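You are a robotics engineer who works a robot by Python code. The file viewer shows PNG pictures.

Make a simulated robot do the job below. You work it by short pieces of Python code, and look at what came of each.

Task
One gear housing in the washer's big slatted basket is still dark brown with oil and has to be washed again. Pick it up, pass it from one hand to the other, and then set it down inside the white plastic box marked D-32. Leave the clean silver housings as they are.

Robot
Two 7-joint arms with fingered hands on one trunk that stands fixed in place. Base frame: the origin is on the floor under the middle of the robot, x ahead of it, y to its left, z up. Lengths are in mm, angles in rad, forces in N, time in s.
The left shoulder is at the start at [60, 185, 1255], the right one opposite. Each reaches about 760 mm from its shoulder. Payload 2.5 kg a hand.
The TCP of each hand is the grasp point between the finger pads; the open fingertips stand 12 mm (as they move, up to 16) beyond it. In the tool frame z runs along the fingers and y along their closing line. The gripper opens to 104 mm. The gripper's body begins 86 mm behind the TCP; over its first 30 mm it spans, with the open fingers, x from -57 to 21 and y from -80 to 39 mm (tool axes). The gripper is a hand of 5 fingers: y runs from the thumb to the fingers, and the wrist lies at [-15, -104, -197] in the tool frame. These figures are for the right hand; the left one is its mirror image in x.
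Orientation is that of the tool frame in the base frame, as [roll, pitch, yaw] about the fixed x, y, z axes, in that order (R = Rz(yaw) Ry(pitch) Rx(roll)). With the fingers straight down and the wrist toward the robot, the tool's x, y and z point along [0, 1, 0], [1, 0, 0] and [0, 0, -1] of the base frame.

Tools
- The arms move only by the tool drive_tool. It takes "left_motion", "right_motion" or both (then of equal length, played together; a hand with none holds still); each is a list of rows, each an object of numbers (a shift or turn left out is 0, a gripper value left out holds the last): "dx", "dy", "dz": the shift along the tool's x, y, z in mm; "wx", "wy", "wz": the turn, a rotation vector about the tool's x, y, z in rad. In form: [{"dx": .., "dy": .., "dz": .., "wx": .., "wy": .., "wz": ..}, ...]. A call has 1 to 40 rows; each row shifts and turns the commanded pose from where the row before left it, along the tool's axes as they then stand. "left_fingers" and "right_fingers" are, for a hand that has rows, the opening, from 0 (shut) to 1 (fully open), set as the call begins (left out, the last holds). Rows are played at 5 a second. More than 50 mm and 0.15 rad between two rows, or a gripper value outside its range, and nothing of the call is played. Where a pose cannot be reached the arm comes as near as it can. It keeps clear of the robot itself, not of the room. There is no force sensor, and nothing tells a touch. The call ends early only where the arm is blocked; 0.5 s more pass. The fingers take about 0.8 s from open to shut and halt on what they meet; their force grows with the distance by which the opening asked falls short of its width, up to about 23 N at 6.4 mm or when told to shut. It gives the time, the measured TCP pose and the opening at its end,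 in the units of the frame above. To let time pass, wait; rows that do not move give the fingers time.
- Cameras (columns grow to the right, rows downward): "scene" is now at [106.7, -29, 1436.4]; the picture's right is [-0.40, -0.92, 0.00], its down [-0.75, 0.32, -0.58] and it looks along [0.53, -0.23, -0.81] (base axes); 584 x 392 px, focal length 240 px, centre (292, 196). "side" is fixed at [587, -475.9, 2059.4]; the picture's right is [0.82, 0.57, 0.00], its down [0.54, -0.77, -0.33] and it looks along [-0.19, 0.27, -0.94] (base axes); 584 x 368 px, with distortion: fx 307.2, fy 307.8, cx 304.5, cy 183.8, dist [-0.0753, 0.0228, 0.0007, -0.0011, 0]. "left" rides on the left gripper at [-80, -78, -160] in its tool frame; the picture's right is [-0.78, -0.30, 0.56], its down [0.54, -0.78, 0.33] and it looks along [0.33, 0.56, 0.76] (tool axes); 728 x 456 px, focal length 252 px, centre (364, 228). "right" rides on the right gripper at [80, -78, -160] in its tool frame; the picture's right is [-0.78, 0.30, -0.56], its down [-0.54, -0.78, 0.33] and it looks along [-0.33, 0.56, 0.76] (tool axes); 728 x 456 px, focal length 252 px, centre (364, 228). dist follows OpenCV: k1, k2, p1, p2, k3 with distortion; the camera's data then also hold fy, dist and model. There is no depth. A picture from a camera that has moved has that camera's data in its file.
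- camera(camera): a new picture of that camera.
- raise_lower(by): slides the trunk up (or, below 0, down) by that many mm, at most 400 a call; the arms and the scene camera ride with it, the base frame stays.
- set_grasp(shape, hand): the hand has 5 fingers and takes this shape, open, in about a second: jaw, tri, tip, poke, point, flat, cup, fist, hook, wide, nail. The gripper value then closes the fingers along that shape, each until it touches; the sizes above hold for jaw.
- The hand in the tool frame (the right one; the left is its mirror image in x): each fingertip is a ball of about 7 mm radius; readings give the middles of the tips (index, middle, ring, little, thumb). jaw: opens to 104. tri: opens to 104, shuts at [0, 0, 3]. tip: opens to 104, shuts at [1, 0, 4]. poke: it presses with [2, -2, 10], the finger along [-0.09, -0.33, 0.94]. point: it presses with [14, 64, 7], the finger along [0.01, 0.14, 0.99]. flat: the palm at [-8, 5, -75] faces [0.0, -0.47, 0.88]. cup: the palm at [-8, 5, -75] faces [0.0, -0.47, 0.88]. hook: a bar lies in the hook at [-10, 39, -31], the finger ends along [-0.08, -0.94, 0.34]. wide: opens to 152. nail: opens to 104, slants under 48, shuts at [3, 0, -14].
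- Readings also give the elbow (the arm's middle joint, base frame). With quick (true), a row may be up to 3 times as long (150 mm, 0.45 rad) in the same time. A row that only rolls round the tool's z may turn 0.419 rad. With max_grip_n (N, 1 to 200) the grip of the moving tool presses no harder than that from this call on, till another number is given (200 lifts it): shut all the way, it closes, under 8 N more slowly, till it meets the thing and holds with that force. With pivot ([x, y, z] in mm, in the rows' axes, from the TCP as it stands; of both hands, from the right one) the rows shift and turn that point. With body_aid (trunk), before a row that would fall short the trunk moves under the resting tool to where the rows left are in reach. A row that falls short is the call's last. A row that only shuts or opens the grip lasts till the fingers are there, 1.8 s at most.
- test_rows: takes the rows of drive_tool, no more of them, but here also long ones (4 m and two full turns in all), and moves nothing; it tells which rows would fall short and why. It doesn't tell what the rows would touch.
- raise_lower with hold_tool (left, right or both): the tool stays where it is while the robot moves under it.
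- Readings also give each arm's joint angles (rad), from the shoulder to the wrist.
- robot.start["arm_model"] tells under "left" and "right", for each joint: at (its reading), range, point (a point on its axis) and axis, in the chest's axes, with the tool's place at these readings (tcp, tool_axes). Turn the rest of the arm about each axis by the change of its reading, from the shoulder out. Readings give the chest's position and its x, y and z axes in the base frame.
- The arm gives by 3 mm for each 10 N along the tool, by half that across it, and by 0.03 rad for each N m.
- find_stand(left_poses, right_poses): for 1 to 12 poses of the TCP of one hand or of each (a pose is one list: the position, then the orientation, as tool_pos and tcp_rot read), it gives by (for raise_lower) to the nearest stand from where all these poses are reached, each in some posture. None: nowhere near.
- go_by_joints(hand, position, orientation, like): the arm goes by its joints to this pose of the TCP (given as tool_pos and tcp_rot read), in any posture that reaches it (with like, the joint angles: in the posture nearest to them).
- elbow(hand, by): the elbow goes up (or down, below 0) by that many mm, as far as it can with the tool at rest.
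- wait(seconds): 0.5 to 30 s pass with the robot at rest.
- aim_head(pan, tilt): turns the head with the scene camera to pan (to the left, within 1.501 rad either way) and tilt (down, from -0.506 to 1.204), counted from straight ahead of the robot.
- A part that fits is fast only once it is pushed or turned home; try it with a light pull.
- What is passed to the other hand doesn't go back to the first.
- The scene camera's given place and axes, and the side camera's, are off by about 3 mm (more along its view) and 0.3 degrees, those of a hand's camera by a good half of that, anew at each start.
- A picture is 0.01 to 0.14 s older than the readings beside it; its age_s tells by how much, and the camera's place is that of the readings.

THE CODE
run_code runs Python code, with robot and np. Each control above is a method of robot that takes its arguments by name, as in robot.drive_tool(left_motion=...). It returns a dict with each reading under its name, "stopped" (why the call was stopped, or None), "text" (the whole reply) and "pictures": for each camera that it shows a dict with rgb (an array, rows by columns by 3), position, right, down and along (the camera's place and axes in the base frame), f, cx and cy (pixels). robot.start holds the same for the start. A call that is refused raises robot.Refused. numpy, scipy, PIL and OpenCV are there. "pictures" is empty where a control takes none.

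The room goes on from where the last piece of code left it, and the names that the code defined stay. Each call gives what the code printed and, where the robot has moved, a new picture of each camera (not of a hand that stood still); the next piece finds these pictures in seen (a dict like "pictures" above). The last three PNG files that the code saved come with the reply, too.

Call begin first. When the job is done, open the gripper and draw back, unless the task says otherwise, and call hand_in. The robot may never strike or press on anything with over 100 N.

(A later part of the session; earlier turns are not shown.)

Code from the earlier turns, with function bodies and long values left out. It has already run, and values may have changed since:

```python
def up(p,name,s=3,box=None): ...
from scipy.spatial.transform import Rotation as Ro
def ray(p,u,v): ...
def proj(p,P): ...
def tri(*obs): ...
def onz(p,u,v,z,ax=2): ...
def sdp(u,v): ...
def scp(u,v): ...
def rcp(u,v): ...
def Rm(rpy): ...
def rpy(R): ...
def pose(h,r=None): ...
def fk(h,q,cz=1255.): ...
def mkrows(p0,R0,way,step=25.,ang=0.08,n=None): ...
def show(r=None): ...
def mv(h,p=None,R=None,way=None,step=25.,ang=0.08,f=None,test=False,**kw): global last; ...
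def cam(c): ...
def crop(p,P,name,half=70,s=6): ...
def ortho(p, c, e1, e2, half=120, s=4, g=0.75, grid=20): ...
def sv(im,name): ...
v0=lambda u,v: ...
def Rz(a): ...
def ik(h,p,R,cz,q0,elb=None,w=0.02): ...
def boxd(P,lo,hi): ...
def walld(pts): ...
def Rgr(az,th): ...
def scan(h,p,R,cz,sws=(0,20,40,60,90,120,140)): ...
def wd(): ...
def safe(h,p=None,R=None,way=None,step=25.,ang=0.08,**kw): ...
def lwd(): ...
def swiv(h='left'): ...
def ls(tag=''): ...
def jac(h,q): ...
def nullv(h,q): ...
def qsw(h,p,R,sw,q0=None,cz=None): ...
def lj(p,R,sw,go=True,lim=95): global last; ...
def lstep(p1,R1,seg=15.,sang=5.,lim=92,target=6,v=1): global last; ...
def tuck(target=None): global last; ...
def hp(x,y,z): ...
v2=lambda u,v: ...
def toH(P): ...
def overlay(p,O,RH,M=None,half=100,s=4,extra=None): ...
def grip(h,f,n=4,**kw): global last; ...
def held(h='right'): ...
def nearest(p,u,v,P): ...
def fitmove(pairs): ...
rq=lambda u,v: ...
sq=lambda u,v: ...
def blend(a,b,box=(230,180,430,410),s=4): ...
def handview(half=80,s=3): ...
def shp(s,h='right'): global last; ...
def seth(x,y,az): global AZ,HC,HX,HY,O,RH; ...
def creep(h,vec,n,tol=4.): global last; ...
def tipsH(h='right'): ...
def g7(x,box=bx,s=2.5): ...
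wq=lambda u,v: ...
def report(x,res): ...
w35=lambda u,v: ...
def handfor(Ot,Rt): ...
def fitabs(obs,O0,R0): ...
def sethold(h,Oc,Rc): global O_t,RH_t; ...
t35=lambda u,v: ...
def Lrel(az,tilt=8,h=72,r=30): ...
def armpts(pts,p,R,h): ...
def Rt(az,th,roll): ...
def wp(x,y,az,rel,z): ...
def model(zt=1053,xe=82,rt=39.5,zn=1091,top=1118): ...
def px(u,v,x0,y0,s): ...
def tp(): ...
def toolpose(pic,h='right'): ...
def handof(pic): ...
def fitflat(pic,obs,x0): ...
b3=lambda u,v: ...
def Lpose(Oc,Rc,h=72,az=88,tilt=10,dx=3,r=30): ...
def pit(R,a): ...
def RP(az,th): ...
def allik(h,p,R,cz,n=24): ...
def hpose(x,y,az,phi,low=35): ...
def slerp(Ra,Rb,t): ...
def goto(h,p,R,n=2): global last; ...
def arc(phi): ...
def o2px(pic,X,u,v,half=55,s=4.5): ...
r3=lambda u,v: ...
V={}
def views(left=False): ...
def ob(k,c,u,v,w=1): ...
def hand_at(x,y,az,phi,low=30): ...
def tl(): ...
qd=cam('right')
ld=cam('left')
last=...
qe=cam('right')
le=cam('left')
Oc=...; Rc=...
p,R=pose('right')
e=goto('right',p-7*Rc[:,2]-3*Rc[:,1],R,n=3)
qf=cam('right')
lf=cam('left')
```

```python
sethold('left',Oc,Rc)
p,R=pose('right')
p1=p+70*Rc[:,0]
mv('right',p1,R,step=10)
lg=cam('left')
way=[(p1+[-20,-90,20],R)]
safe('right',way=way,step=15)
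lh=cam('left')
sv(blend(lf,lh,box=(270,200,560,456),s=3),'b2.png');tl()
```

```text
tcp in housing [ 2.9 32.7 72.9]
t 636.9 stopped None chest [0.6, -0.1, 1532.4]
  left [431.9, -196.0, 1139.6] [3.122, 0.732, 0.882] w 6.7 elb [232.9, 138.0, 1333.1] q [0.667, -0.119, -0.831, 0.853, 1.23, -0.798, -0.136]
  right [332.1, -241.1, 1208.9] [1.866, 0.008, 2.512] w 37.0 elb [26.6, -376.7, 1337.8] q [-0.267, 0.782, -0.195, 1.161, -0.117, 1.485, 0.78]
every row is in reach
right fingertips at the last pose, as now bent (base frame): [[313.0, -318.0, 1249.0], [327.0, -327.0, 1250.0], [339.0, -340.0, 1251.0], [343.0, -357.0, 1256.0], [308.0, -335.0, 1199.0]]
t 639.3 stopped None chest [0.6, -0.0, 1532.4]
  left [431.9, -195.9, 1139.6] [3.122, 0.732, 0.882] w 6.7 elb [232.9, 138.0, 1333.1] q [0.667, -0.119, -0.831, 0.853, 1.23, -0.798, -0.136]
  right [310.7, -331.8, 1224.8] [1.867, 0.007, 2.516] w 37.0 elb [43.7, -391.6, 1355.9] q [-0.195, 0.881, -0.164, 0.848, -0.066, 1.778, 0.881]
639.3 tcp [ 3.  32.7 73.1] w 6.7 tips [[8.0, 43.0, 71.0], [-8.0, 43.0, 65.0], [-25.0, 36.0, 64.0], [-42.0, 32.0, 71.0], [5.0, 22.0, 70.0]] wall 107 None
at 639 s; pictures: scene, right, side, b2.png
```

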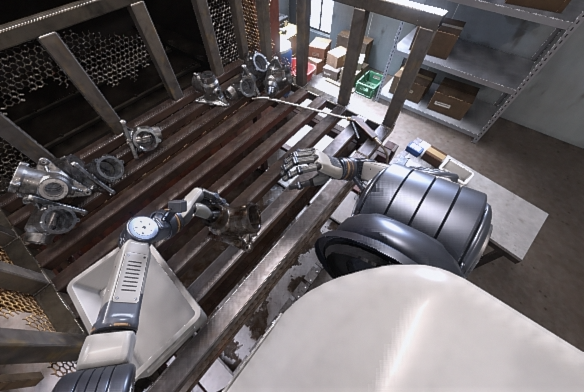

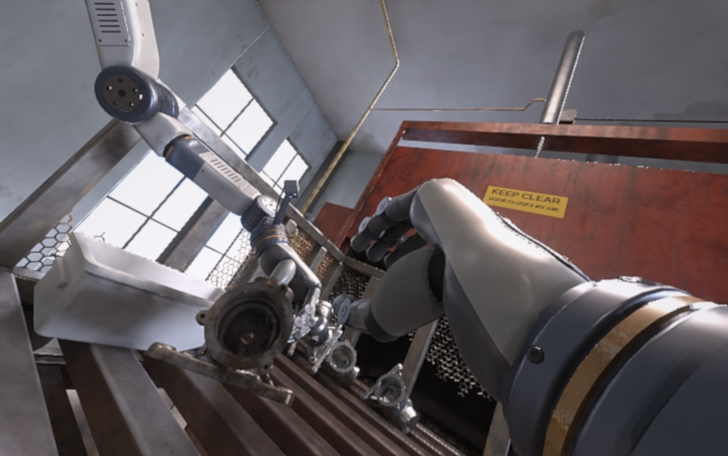

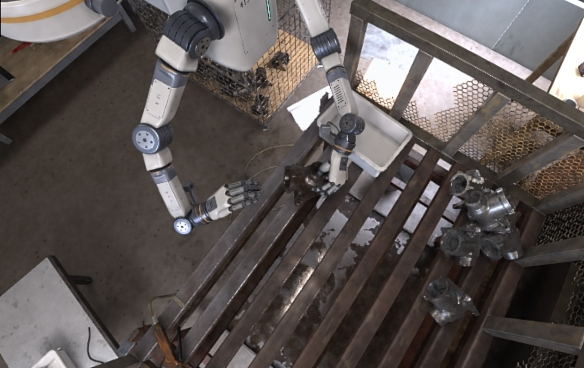

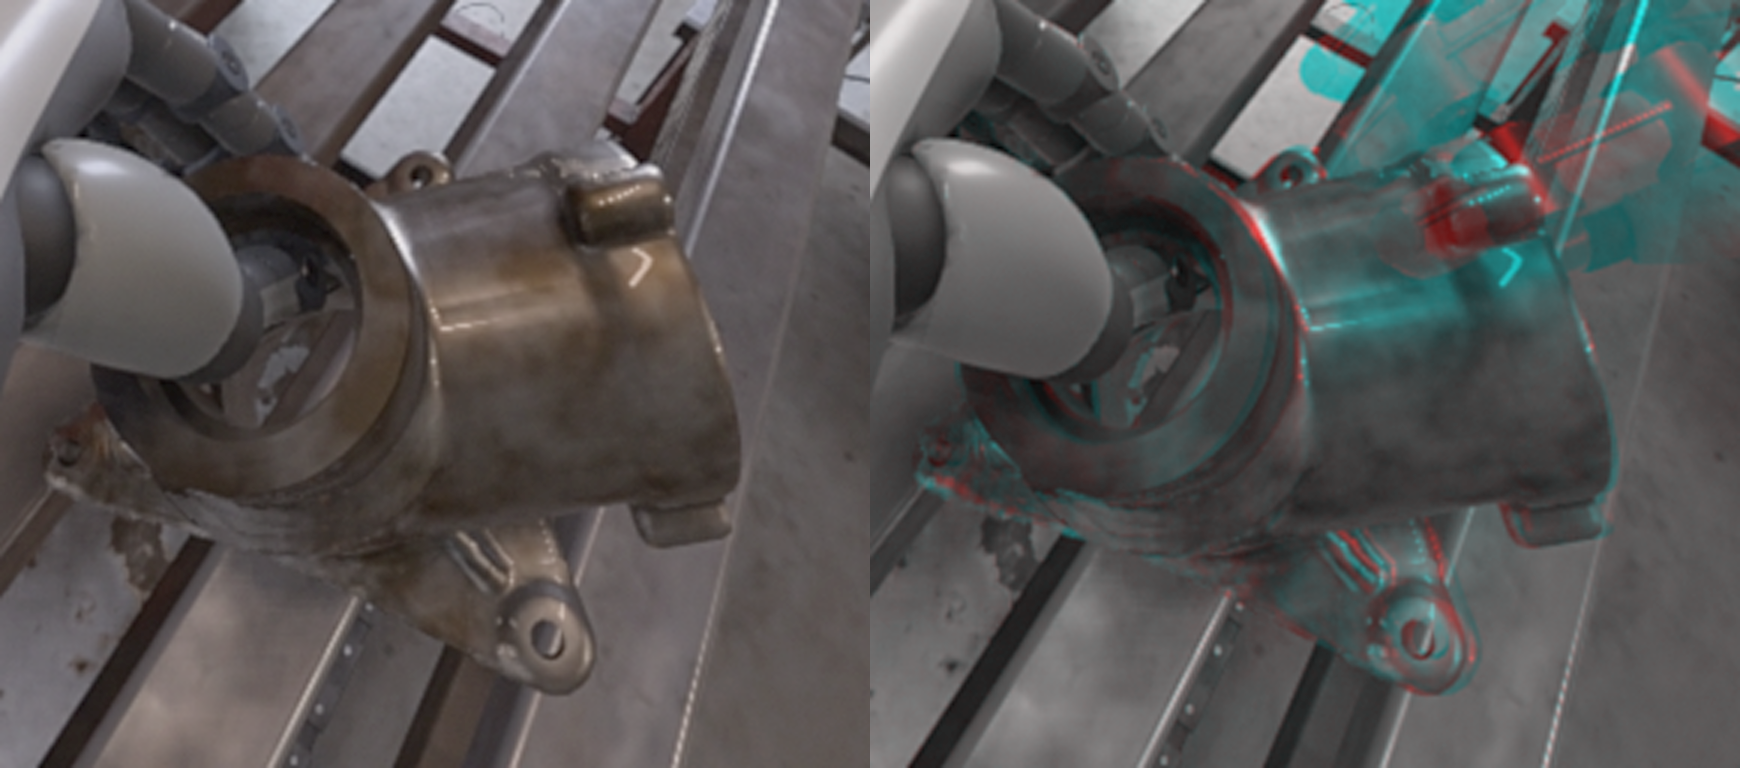

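```python
p,R=pose('left')
pt,Rt_=handfor((410,-165,1058),Rz(228)@Ro.from_euler('y',0,degrees=True).as_matrix())
print(pt,np.degrees(rpy(Rt_)),p,np.degrees(rpy(R)))
for sw in (10,20):
    q,e,pts,m=qsw('left',pt,Rt_,sw);print(q.round(2),round(e,1),round(m,2),walld(pts))
ok=lstep(pt,Rt_,seg=15,sang=6,lim=80)
li=cam('left')
sv(blend(lh,li,box=(270,200,560,456),s=3),'b2.png');print(last['left_fingertips'],last['left_width'])
```

```text
[ 432.35702682 -189.03804965 1130.91776254] [-179.25573375   18.33082592   58.57491354] [ 431.9 -195.9 1139.6] [178.87742364  41.9405106   50.53487753]
[ 0.49 -0.24 -0.73  1.14  0.3  -0.98  0.28] 0.0 0.16 144.93638008454124
[ 0.56 -0.18 -0.86  1.14  0.39 -0.94  0.39] 0.0 0.22 127.35166519135745
1 [431.6, -195.6, 1137.2] yaw -37 elb [223.8, 135.5, 1323.1] sw 18>23 wall 118>111 1533.1
2 [434.2, -191.2, 1134.9] yaw -36 elb [230.8, 143.4, 1325.9] sw 23>29 wall 111>102 1533.0
3 [431.8, -192.5, 1134.8] yaw -34 elb [221.9, 140.7, 1318.3] sw 23>26 wall 112>109 1532.1
4 [431.7, -190.3, 1133.5] yaw -33 elb [215.4, 132.0, 1314.1] sw 20>23 wall 118>116 1532.3
5 [431.1, -186.6, 1129.6] yaw -32 elb [222.3, 134.6, 1323.5] sw 23>28 wall 117>113 1532.6
end 647.1 [430.9, -186.9, 1130.0] [-3.124, 0.325, 1.02] elb [209.1, 122.4, 1314.4] sw 20 wall 125 [0.553, -0.169, -0.862, 1.152, 0.398, -0.949, 0.384] 1532.1 None
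[[-5.3, 9.1, 4.2], [11.8, 10.9, 4.2], [27.8, 8.2, -0.4], [43.1, 7.5, -11.8], [0.3, -10.5, 2.9]] 6.8
at 647 s; pictures: scene, left, side, b2.png
```

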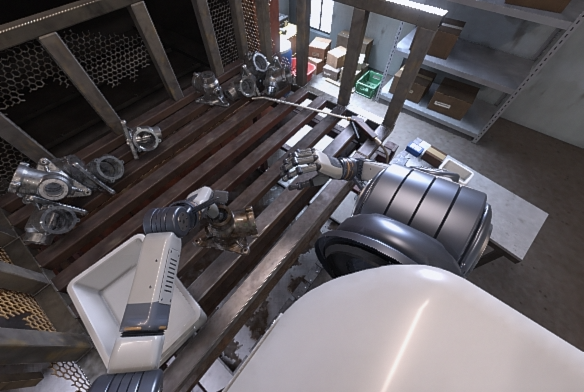

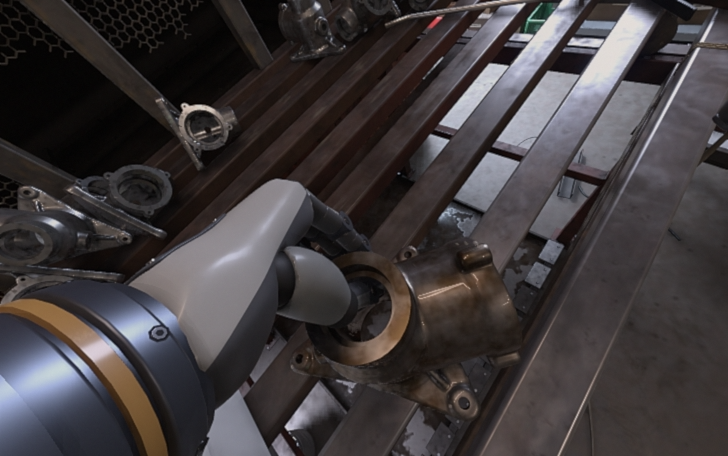

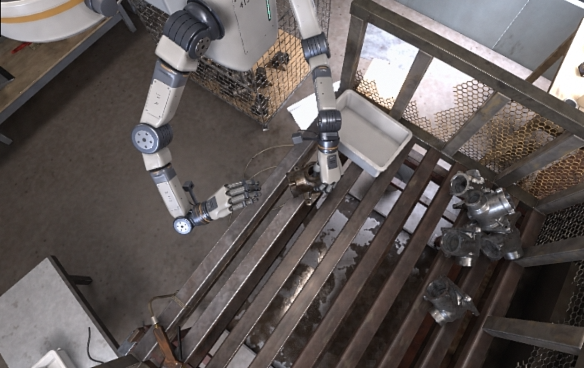

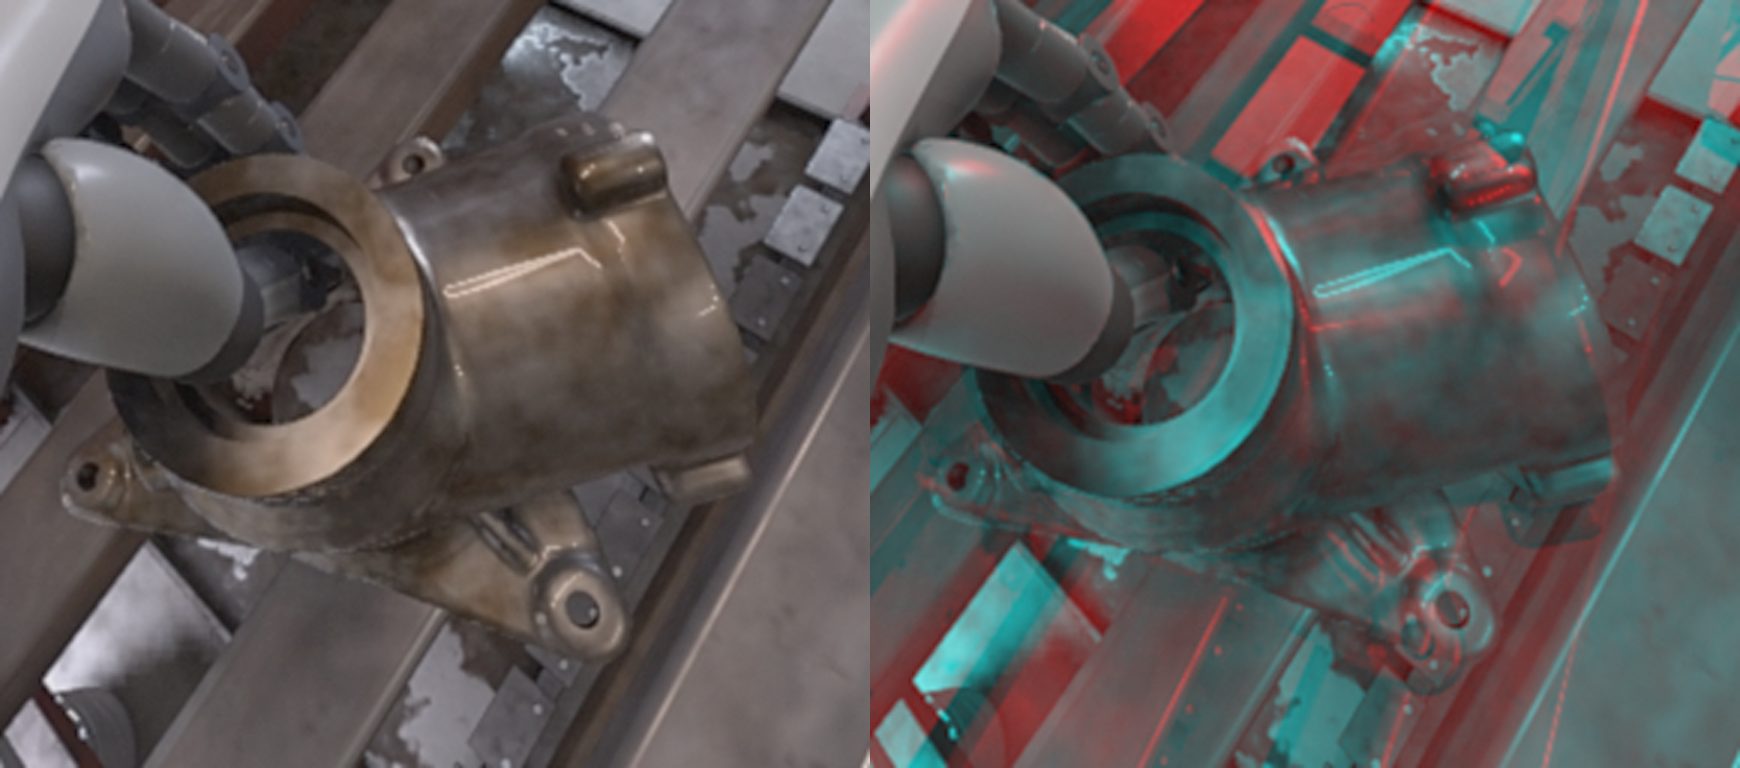

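```python
Oc,Rc=held('left')
rj=cam('right');hj=cam('scene')
u,v=proj(rj,Oc+[0,0,50])[0];V['r']=(rj,int(u)-100,int(v)-80,4);up(rj,'r.png',4,(int(u)-100,int(v)-80,int(u)+100,min(456,int(v)+80)))
u,v=proj(hj,Oc+[0,0,50])[0];V['h']=(hj,int(u)-50,int(v)-45,8);up(hj,'h.png',8,(int(u)-50,int(v)-45,int(u)+50,int(v)+45))
V['l']=(li,270,200,3)
```

```text
at 647 s; pictures: r.png, h.png
```

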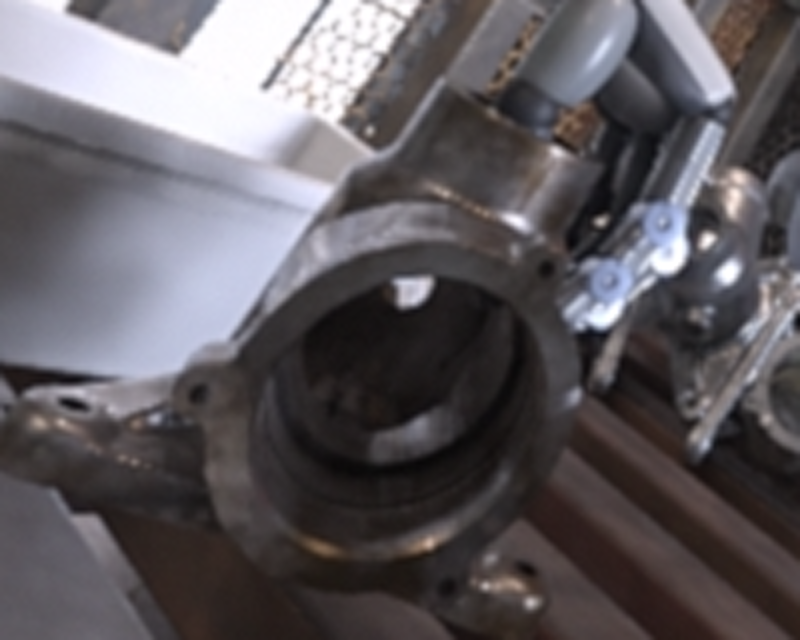

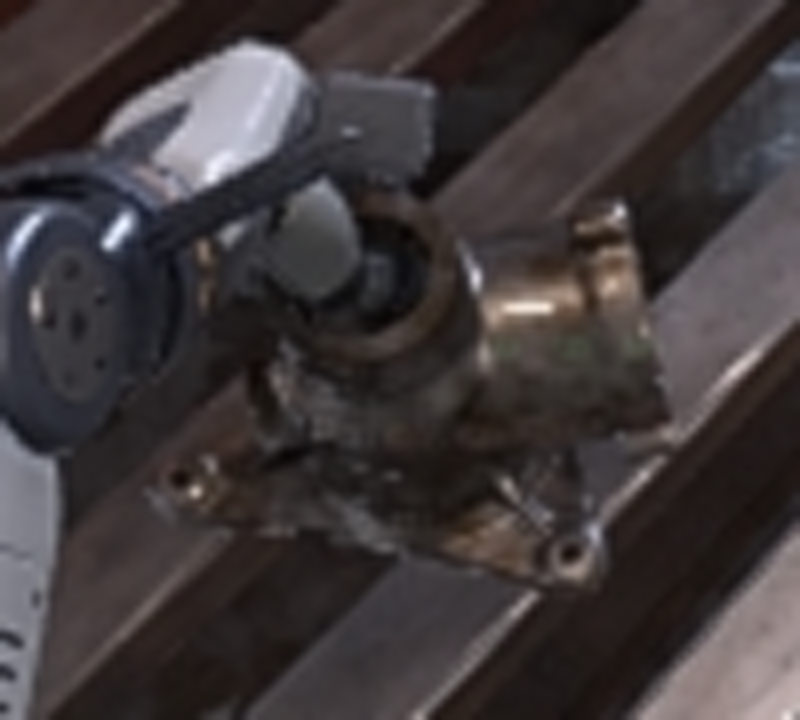

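```python
Oc,Rc=fitabs([ob('H1','r',545,268,.6),ob('H2','r',196,394,.6),ob('H3','r',449,590,.6),ob('A','r',72,404,.6),ob('C','r',525,570,.6),
 ob('N','l',265,322,1),ob('A','l',582,609),ob('C','l',412,163),ob('B','l',88,476),ob('A','h',568,552,.5),ob('B','h',181,480,.5)],Oc,Rc)
sethold('left',Oc,Rc);tl()
BC=np.array([450,101.5]);Bx=Rz(-5.3)[:2,0];By=Rz(-5.3)[:2,1]
ang=np.linspace(0,2*np.pi,16,endpoint=False)
HULL=np.vstack([np.c_[x+11*np.cos(ang),y+11*np.sin(ang),0*ang-3] for x,y in [(39,-62.5),(39,62.5),(-89.5,0)]]+[np.array([[88,y,z] for y,z in [(-49,42),(-40,53),(40,53),(35,22),(13,102),(-28,81),(28,81)]])])
def inbox(az,dx=0,dy=0):
    P=(HULL@Rz(az).T)[:,:2];a=P@Bx;b=P@By
    o=BC+Bx*(dx-(a.max()+a.min())/2)+By*(dy-(b.max()+b.min())/2)
    return o,np.ptp(a),np.ptp(b)
for az in (-50,-43,-36,-30):
  o,la,lb=inbox(az)
  print('az',az,'size',round(la),round(lb))
  for dx in (-25,15):
    o,_,_=inbox(az,dx)
    for z in (1125,1008):
        p,R=handfor((o[0],o[1],z),Rz(az));s=''
        for sw in (0,8,16):
            q,e,pts,m=qsw('left',p,R,sw);s+=' | e%.0f m%.2f w%.0f'%(e,m,walld(pts))
        print('   ',dx,z,p.round(),s,q.round(2),pts[5].round())
```

```text
O [ 408.4 -164.6 1059.3] rpy [   0.3    0.9 -126.8] res [0.6 1.4 0.9 2.4 0.5 0.8 0.7 2.7 0.7 1.4 2. ]
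   B [ 467.8  -85.4 1060.9]
   A [ 327.8 -155.5 1058.4]
   C [ 439.9 -239.4 1059. ]
   mouth [ 359.1 -230.4 1069. ]
   neck [ 406.9 -165.8 1174.3]
tcp in housing [ 3.2 31.7 70.6]
647.1 tcp [ 3.2 31.7 70.6] w 6.8 tips [[9.0, 41.0, 68.0], [-7.0, 42.0, 62.0], [-24.0, 37.0, 61.0], [-42.0, 35.0, 67.0], [5.0, 21.0, 68.0]] wall 125 None
az -50 size 165 171
    -25 1125 [ 444.  134. 1196.]  | e0 m0.39 w105 | e0 m0.45 w91 | e0 m0.42 w76 [ 0.12  0.21 -0.41  2.06 -0.24 -1.58  1.29] [ 317.  120. 1379.]
    -25 1008 [ 444.  134. 1079.]  | e0 m0.42 w105 | e0 m0.51 w94 | e0 m0.61 w83 [ 0.01  0.21 -0.45  1.71 -0.34 -1.17  1.46] [ 317.  120. 1262.]
    15 1125 [ 484.  130. 1196.]  | e0 m0.36 w101 | e0 m0.47 w84 | e0 m0.47 w66 [ 0.24  0.17 -0.4   1.9  -0.22 -1.54  1.27] [ 357.  116. 1379.]
    15 1008 [ 484.  130. 1079.]  | e0 m0.38 w102 | e0 m0.47 w88 | e0 m0.56 w75 [ 0.15  0.16 -0.44  1.55 -0.32 -1.14  1.44] [ 357.  116. 1262.]
az -43 size 176 158
    -25 1125 [ 444.  139. 1196.]  | e0 m0.38 w110 | e0 m0.40 w95 | e0 m0.35 w79 [ 0.14  0.2  -0.45  2.04 -0.31 -1.65  1.41] [ 319.  109. 1379.]
    -25 1008 [ 444.  139. 1079.]  | e0 m0.41 w110 | e0 m0.51 w99 | e0 m0.60 w86 [ 0.04  0.2  -0.48  1.69 -0.4  -1.25  1.6 ] [ 319.  109. 1262.]
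    15 1125 [ 484.  135. 1196.]  | e0 m0.35 w106 | e0 m0.44 w88 | e0 m0.40 w69 [ 0.26  0.16 -0.43  1.88 -0.29 -1.61  1.39] [ 359.  105. 1379.]
    15 1008 [ 484.  135. 1079.]  | e0 m0.37 w106 | e0 m0.46 w93 | e0 m0.55 w78 [ 0.17  0.15 -0.47  1.53 -0.37 -1.21  1.58] [ 359.  105. 1262.]
az -36 size 184 144
    -25 1125 [ 444.  143. 1196.]  | e0 m0.38 w115 | e0 m0.33 w99 | e0 m0.28 w82 [ 0.17  0.19 -0.48  2.02 -0.37 -1.73  1.52] [ 323.   98. 1379.]
    -25 1008 [ 444.  143. 1079.]  | e0 m0.41 w116 | e0 m0.50 w103 | e0 m0.59 w90 [ 0.07  0.19 -0.52  1.66 -0.44 -1.34  1.73] [ 323.   98. 1262.]
    15 1125 [ 483.  139. 1196.]  | e0 m0.34 w111 | e0 m0.38 w92 | e0 m0.33 w72 [ 0.29  0.14 -0.46  1.85 -0.35 -1.68  1.51] [ 363.   95. 1379.]
    15 1008 [ 483.  139. 1079.]  | e0 m0.36 w111 | e0 m0.45 w97 | e0 m0.54 w82 [ 0.2   0.13 -0.5   1.49 -0.42 -1.29  1.71] [ 363.   95. 1262.]
az -30 size 189 136
    -25 1125 [ 443.  146. 1196.]  | e0 m0.33 w119 | e0 m0.27 w102 | e0 m0.21 w84 [ 0.2   0.17 -0.51  1.98 -0.41 -1.79  1.61] [ 328.   89. 1379.]
    -25 1008 [ 443.  146. 1079.]  | e0 m0.40 w119 | e0 m0.49 w106 | e0 m0.58 w92 [ 0.1   0.18 -0.55  1.63 -0.47 -1.41  1.84] [ 328.   89. 1262.]
    15 1125 [ 483.  142. 1196.]  | e0 m0.33 w115 | e0 m0.32 w95 | e0 m0.27 w74 [ 0.31  0.13 -0.48  1.81 -0.39 -1.74  1.6 ] [ 368.   85. 1379.]
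    15 1008 [ 483.  142. 1079.]  | e0 m0.35 w115 | e0 m0.44 w100 | e0 m0.52 w84 [ 0.23  0.12 -0.52  1.46 -0.45 -1.36  1.81] [ 368.   85. 1262.]
at 647 s; pictures: none, as the robot has not moved
```

```python
WP=[(410,-150,1095,240),(415,-120,1128,250),(420,-50,1128,275),(425,30,1128,300),(428,108,1128,325),(428,108,1075,328),(428,106,1060,347),(428,106,1005,347)]
for x,y,z,az in WP:
    p,R=handfor((x,y,z),Rz(az));s=''
    for sw in (0,8,16,24):
        q,e,pts,m=qsw('left',p,R,sw);s+=' | m%.2f w%.0f'%(m,walld(pts))
    print((x,y,z,az),p.round(),s,q.round(2),pts[5].round())
```

```text
(410, -150, 1095, 240) [ 436. -169. 1166.]  | m0.12 w159 | m0.19 w141 | m0.26 w122 | m0.31 w105 [ 0.57 -0.09 -0.89  1.35  0.35 -1.08  0.6 ] [ 379.  -54. 1349.]
(415, -120, 1128, 250) [ 444. -134. 1199.]  | m0.16 w156 | m0.24 w132 | m0.31 w109 | m0.38 w88 [ 0.54 -0.02 -0.85  1.56  0.26 -1.25  0.78] [ 368.  -31. 1382.]
(420, -50, 1128, 275) [ 452.  -50. 1199.]  | m0.26 w149 | m0.35 w125 | m0.44 w100 | m0.51 w75 [ 0.43  0.11 -0.81  1.8   0.   -1.42  1.15] [ 339.   11. 1382.]
(425, 30, 1128, 300) [ 454.   43. 1199.]  | m0.33 w137 | m0.43 w117 | m0.42 w95 | m0.40 w73 [ 0.33  0.21 -0.72  1.94 -0.17 -1.61  1.43] [ 326.   51. 1382.]
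(428, 108, 1128, 325) [ 449.  132. 1199.]  | m0.36 w121 | m0.30 w103 | m0.25 w85 | m0.21 w65 [ 0.28  0.26 -0.61  1.98 -0.29 -1.8   1.67] [ 329.   85. 1382.]
(428, 108, 1075, 328) [ 448.  133. 1146.]  | m0.38 w123 | m0.44 w108 | m0.39 w90 | m0.35 w73 [ 0.22  0.26 -0.65  1.83 -0.33 -1.66  1.81] [ 331.   80. 1329.]
(428, 106, 1060, 347) [ 438.  136. 1131.]  | m0.32 w135 | m0.25 w117 | m0.20 w97 | m0.16 w78 [ 0.3   0.19 -0.74  1.68 -0.37 -1.85  2.14] [ 345.   48. 1314.]
(428, 106, 1005, 347) [ 438.  136. 1076.]  | m0.34 w135 | m0.42 w119 | m0.37 w102 | m0.33 w85 [ 0.28  0.17 -0.77  1.48 -0.38 -1.68  2.24] [ 345.   48. 1259.]
at 647 s; pictures: none, as the robot has not moved
```

```python
def hgo(x,y,z,az,seg=15,sang=5,lim=78,v=1):
    p,R=handfor((x,y,z),Rz(az));return lstep(p,R,seg=seg,sang=sang,lim=lim,v=v)
ok=hgo(*WP[0],seg=16,sang=6) and hgo(*WP[1],seg=16,sang=6)
lj=cam('left')
sv(blend(li,lj,box=(270,200,560,456),s=3),'b2.png');print(last['left_fingertips'],last['left_width'])
```

```text
1 [432.6, -181.0, 1143.0] yaw -29 elb [216.2, 136.8, 1315.1] sw 20>25 wall 125>113 1532.1
2 [435.5, -174.0, 1156.1] yaw -26 elb [226.4, 149.9, 1319.5] sw 25>29 wall 113>101 1531.4
3 [435.0, -168.5, 1167.0] yaw -25 elb [214.2, 148.0, 1312.8] sw 20>24 wall 117>103 1531.2
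end 652.5 [436.6, -169.6, 1166.1] [-3.116, 0.344, 1.136] elb [211.2, 145.4, 1311.3] sw 23 wall 106 [0.557, -0.094, -0.869, 1.36, 0.354, -1.091, 0.576] 1531.2 None
1 [437.1, -160.2, 1174.2] yaw -22 elb [205.2, 144.5, 1305.7] sw 16>20 wall 121>109 1531.5
2 [440.1, -152.5, 1182.0] yaw -20 elb [194.9, 140.6, 1303.1] sw 19>16 wall 112>115 1532.1
3 [441.1, -141.6, 1191.8] yaw -17 elb [201.3, 153.9, 1308.5] sw 16>20 wall 115>102 1531.7
4 [444.8, -133.8, 1198.7] yaw -14 elb [196.3, 149.4, 1300.8] sw 18>16 wall 106>109 1531.9
end 659.6 [444.7, -134.0, 1198.6] [-3.113, 0.334, 1.318] elb [196.3, 149.4, 1300.8] sw 16 wall 110 [0.478, -0.089, -0.754, 1.557, 0.188, -1.271, 0.677] 1532.0 None
[[-6.2, 8.4, 3.0], [10.1, 11.7, 2.8], [28.5, 7.4, 0.2], [43.1, 7.5, -11.8], [-0.5, -11.6, 3.1]] 8.0
at 660 s; pictures: scene, left, side, b2.png
```

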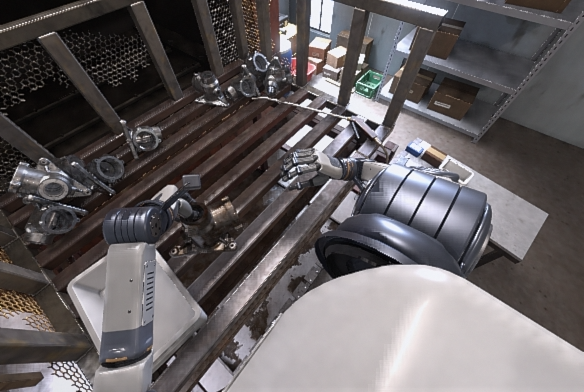

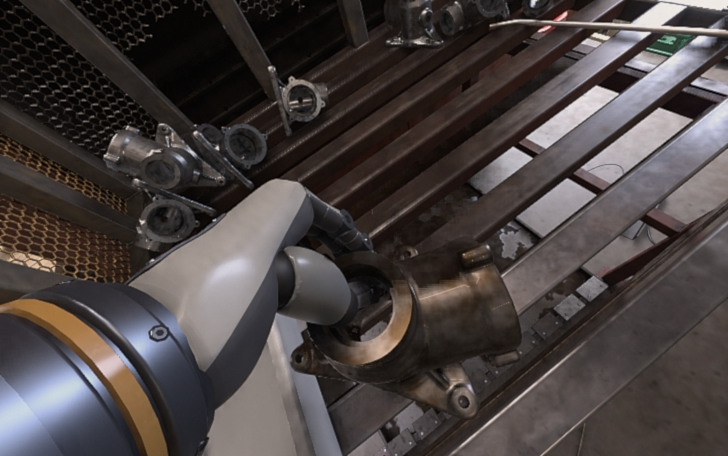

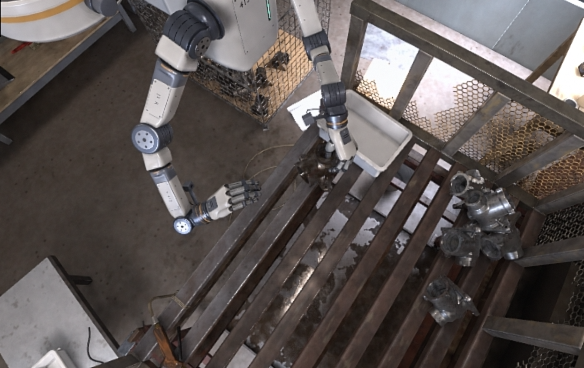

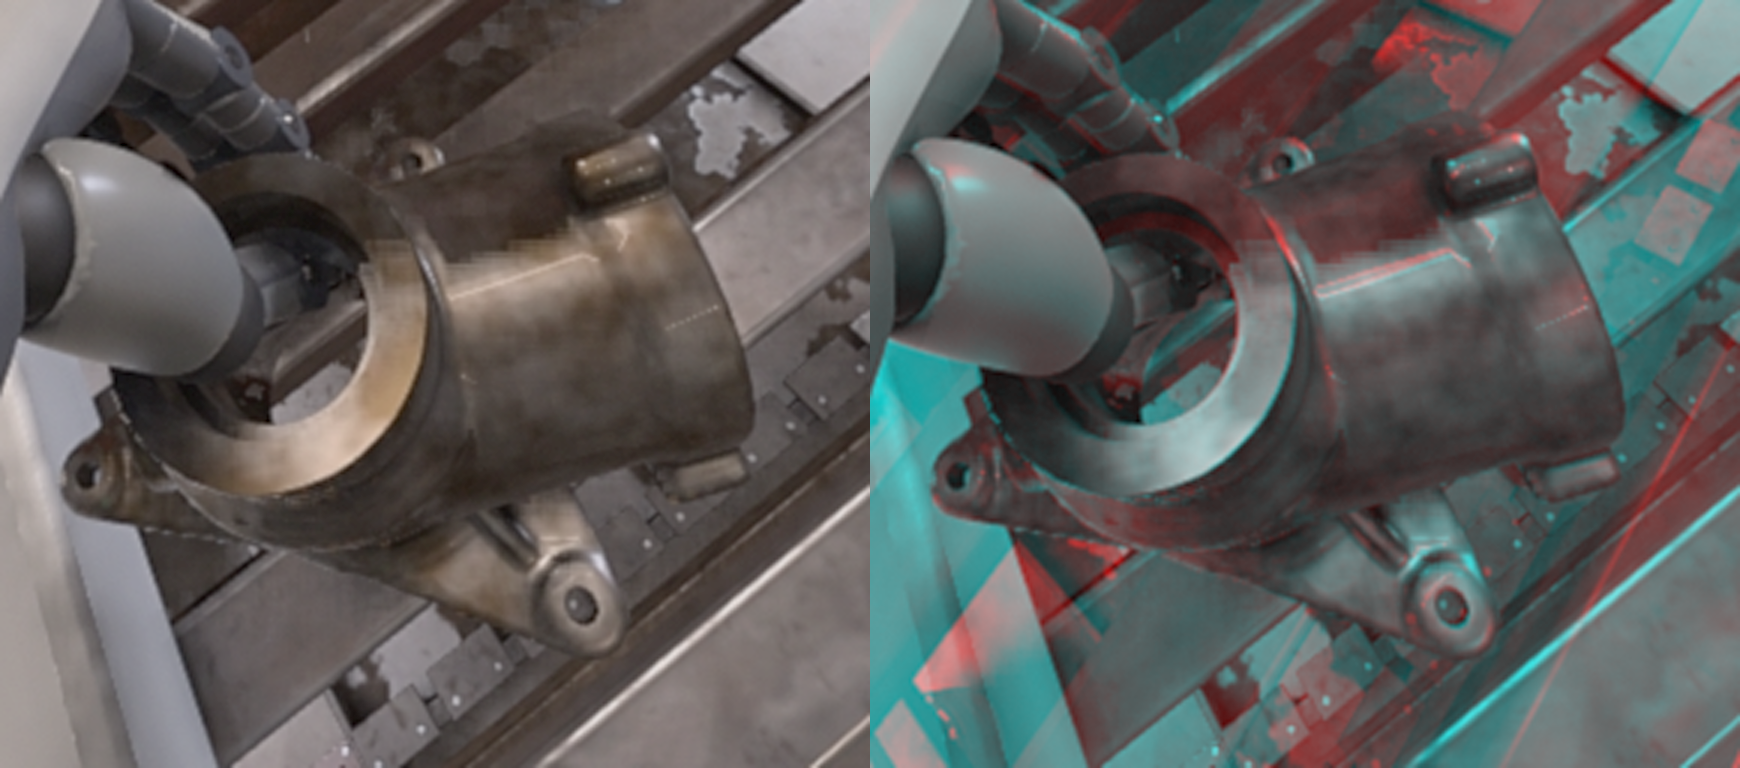

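```python
ok=hgo(*WP[2],seg=16,sang=6) and hgo(*WP[3],seg=15,sang=6)
lk=cam('left')
sv(blend(lj,lk,box=(270,200,560,456),s=3),'b2.png');print(last['left_fingertips'],last['left_width'])
```

```text
1 [445.6, -120.2, 1197.4] yaw -10 elb [199.1, 164.8, 1302.4] sw 16>20 wall 109>94 1531.7
2 [447.3, -107.4, 1199.1] yaw -6 elb [182.7, 158.8, 1295.6] sw 19>16 wall 97>105 1532.2
3 [448.3, -91.0, 1197.3] yaw -2 elb [188.1, 175.0, 1296.5] sw 16>20 wall 105>90 1532.1
4 [450.1, -78.2, 1199.3] yaw 2 elb [174.5, 170.4, 1287.6] sw 18>16 wall 94>102 1531.8
5 [450.4, -63.7, 1198.7] yaw 6 elb [178.7, 184.3, 1289.2] sw 16>19 wall 102>90 1531.8
6 [451.9, -51.4, 1197.4] yaw 11 elb [162.0, 179.9, 1282.1] sw 18>15 wall 94>103 1532.8
end 670.1 [452.0, -51.2, 1197.7] [-3.12, 0.338, 1.753] elb [162.0, 179.9, 1282.1] sw 15 wall 103 [0.342, 0.028, -0.712, 1.799, -0.077, -1.417, 1.038] 1532.9 None
1 [450.9, -36.2, 1197.8] yaw 14 elb [167.3, 193.2, 1286.4] sw 15>19 wall 103>91 1533.1
2 [452.1, -25.5, 1199.7] yaw 18 elb [158.8, 188.8, 1278.3] sw 12>15 wall 113>102 1533.7
3 [453.3, -10.2, 1196.8] yaw 21 elb [156.4, 195.7, 1281.7] sw 14>17 wall 107>96 1534.0
4 [450.3, 3.7, 1199.2] yaw 25 elb [144.6, 190.3, 1276.3] sw 12>13 wall 111>106 1533.8
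5 [455.8, 14.7, 1197.2] yaw 28 elb [151.3, 201.0, 1276.3] sw 13>17 wall 107>94 1535.0
6 [453.5, 29.6, 1199.7] yaw 32 elb [140.9, 196.1, 1274.6] sw 12>13 wall 109>104 1534.8
7 [454.2, 43.1, 1196.7] yaw 36 elb [143.9, 208.3, 1274.2] sw 13>17 wall 104>93 1534.8
end 682.5 [454.5, 43.6, 1196.6] [-3.12, 0.341, 2.197] elb [132.1, 189.1, 1274.8] sw 11 wall 110 [0.215, 0.061, -0.578, 1.93, -0.312, -1.56, 1.26] 1533.4 None
[[-8.5, 7.8, 2.7], [10.0, 10.9, 4.2], [28.2, 7.6, -0.1], [43.1, 7.5, -11.8], [-1.0, -11.3, 3.7]] 7.1
at 683 s; pictures: scene, left, side, b2.png
```

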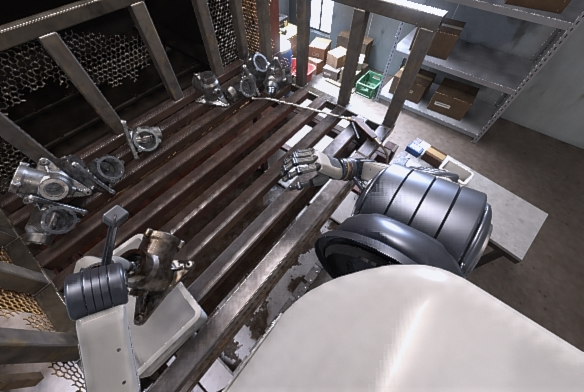

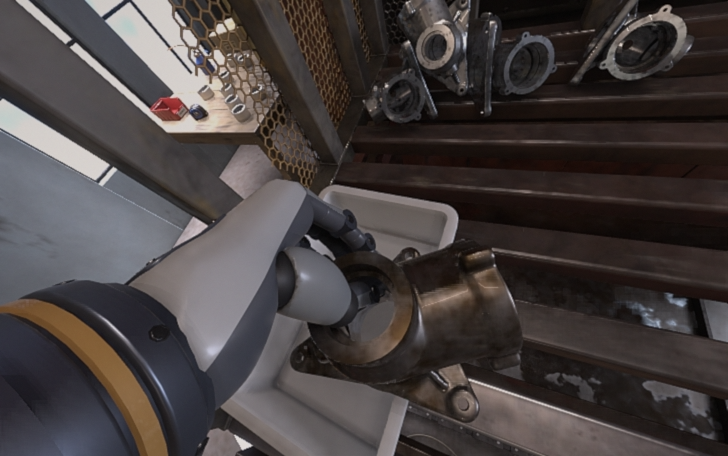

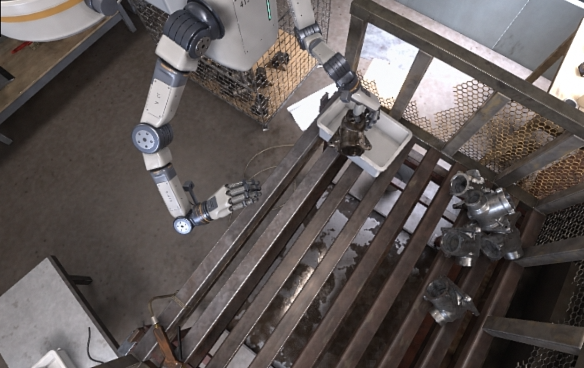

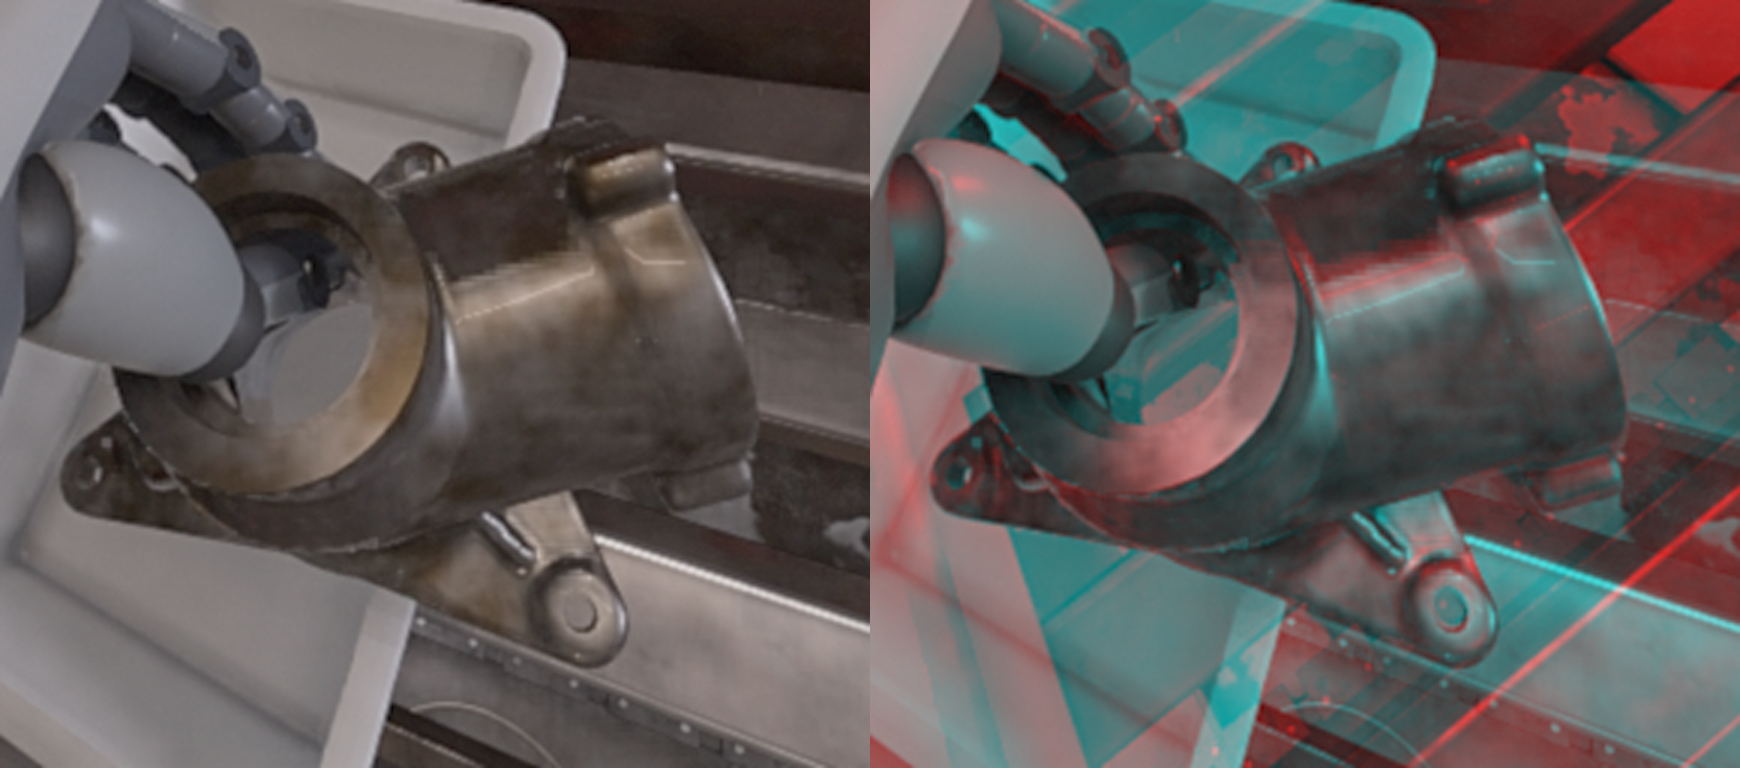

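```python
ok=hgo(*WP[4],seg=14,sang=6)
ll=cam('left');hl=cam('scene');sl=cam('side')
E1=np.array([*(-By),0]);E2=np.array([*Bx,0])
a_=ortho(ll,(*BC,1100),E1,E2,half=170,s=2.4)
b_=ortho(ll,(*BC,1005),E1,E2,half=170,s=2.4)
sv(np.hstack([a_,b_]),'o.png')
sv(blend(lk,ll,box=(270,200,560,456),s=3),'b2.png');print(last['left_fingertips'],last['left_width'])
Oc,Rc=held('left');print(Oc,np.degrees(rpy(Rc)))
```

```text
1 [454.2, 55.5, 1197.4] yaw 39 elb [137.1, 201.6, 1274.3] sw 11>13 wall 110>102 1533.9
2 [451.9, 69.5, 1198.2] yaw 43 elb [137.9, 217.6, 1276.6] sw 13>17 wall 102>92 1533.8
3 [452.9, 80.3, 1196.6] yaw 46 elb [129.8, 207.1, 1275.0] sw 10>13 wall 108>99 1532.7
4 [451.8, 95.3, 1196.9] yaw 50 elb [136.2, 220.8, 1275.4] sw 13>17 wall 99>88 1532.8
5 [449.5, 106.7, 1198.6] yaw 53 elb [127.1, 212.8, 1273.7] sw 10>13 wall 105>95 1533.8
6 [449.7, 119.8, 1199.2] yaw 57 elb [115.4, 184.5, 1266.5] sw 4>6 wall 118>112 1534.4
7 [450.0, 130.7, 1197.7] yaw 61 elb [122.5, 200.7, 1271.9] sw 6>10 wall 112>99 1534.7
end 693.1 [449.9, 131.0, 1197.8] [-3.118, 0.341, 2.628] elb [122.5, 200.7, 1271.9] sw 10 wall 99 [0.171, 0.094, -0.463, 1.976, -0.454, -1.719, 1.487] 1534.6 None
[[-8.0, 8.6, 3.3], [9.7, 10.9, 2.1], [26.9, 8.2, -0.6], [43.1, 7.5, -11.8], [-0.8, -10.7, 3.4]] 7.4
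[ 429.21870589  106.86018236 1127.2091708 ] [ 3.20531680e-02 -3.12401688e-02 -3.48197962e+01]
at 693 s; pictures: scene, left, side, o.png, b2.png
```

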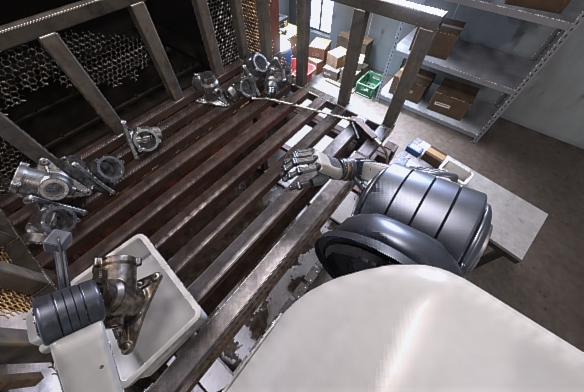

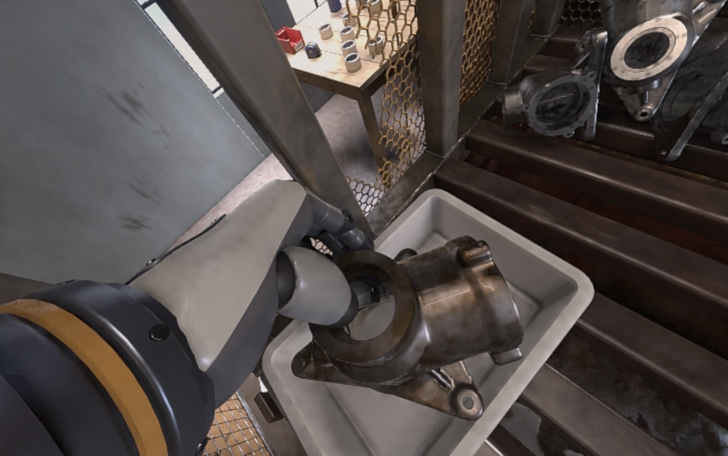

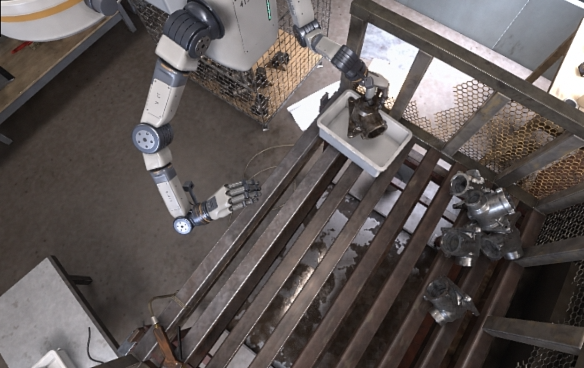

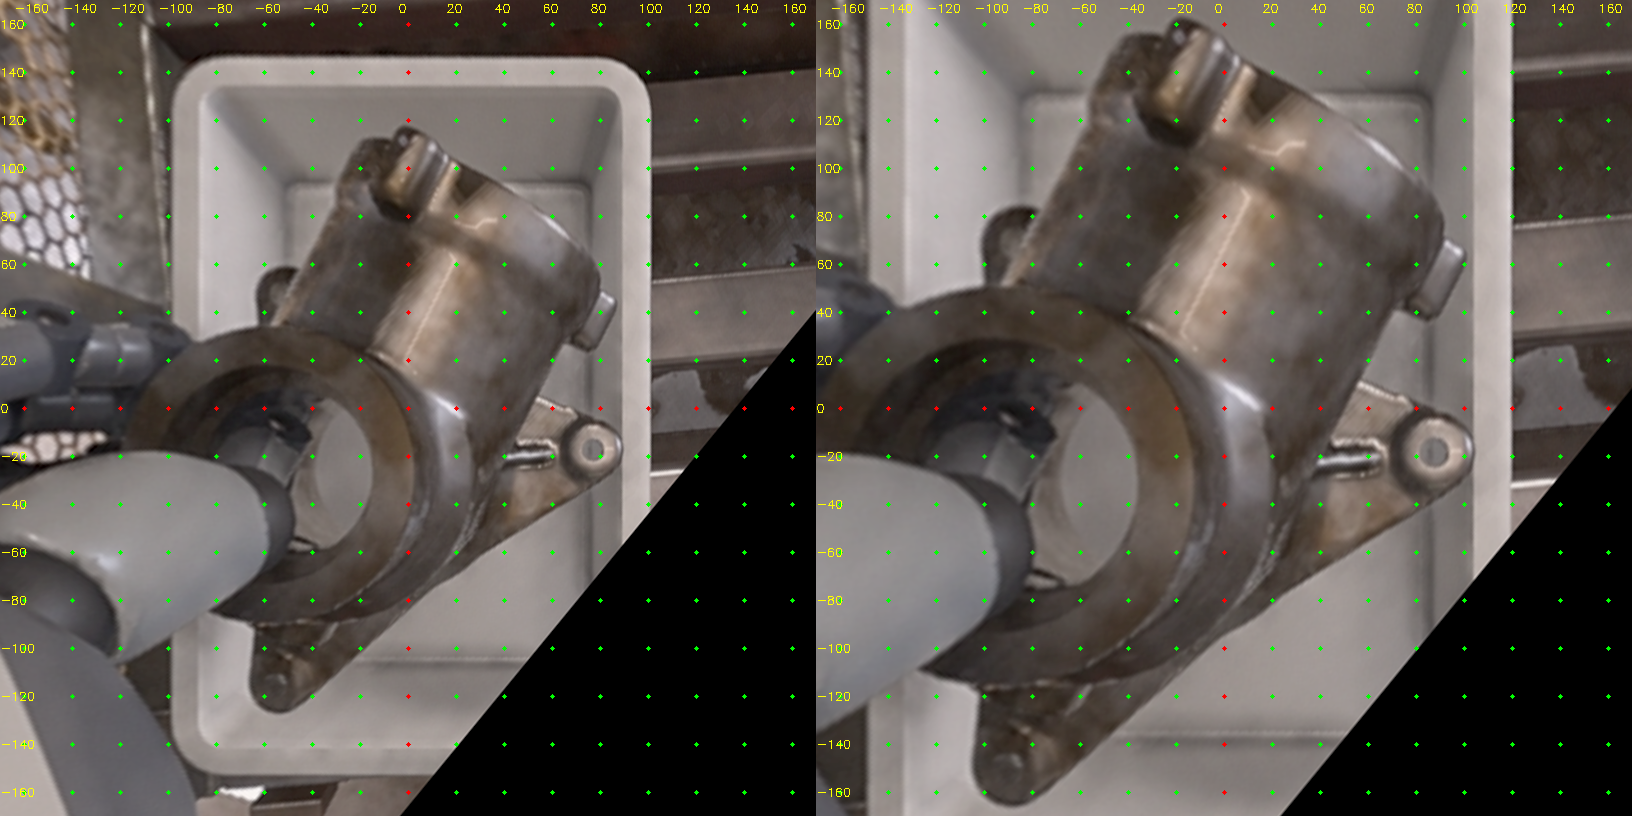

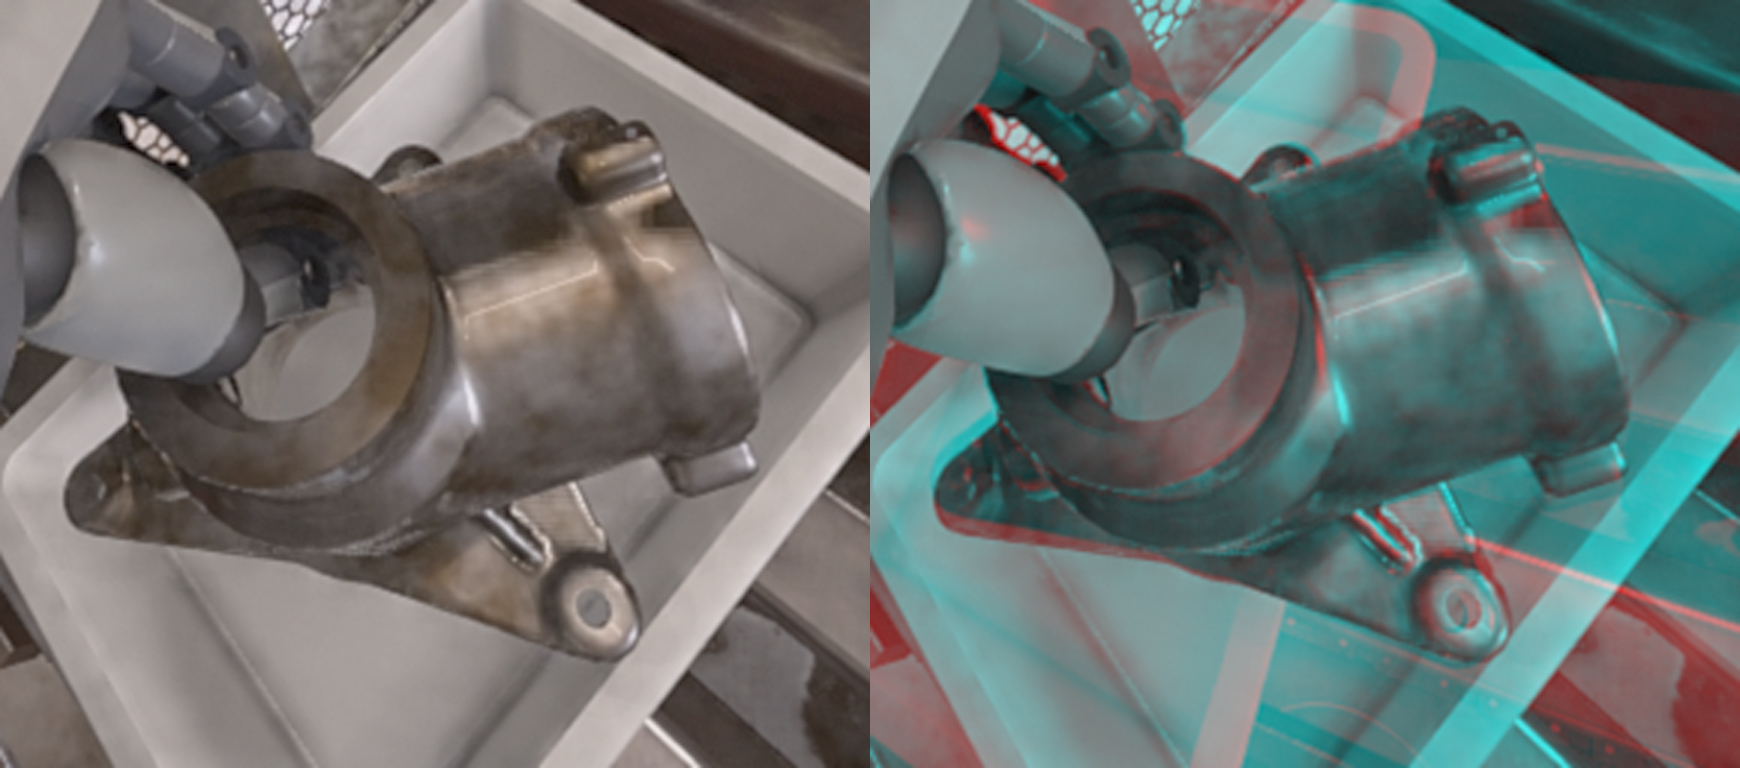

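```python
BC=BC+By*(-1)+Bx*(-3.3)
V['l']=(ll,270,200,3)
u,v=proj(hl,Oc+[0,0,40])[0];V['h']=(hl,int(u)-70,int(v)-70,6);up(hl,'h.png',6,(int(u)-70,int(v)-70,int(u)+70,int(v)+70))
u,v=proj(sl,Oc+[0,0,40])[0];V['s']=(sl,int(u)-55,int(v)-45,8);up(sl,'s.png',8,(int(u)-55,int(v)-45,int(u)+55,int(v)+55))
```

```text
at 693 s; pictures: h.png, s.png
```

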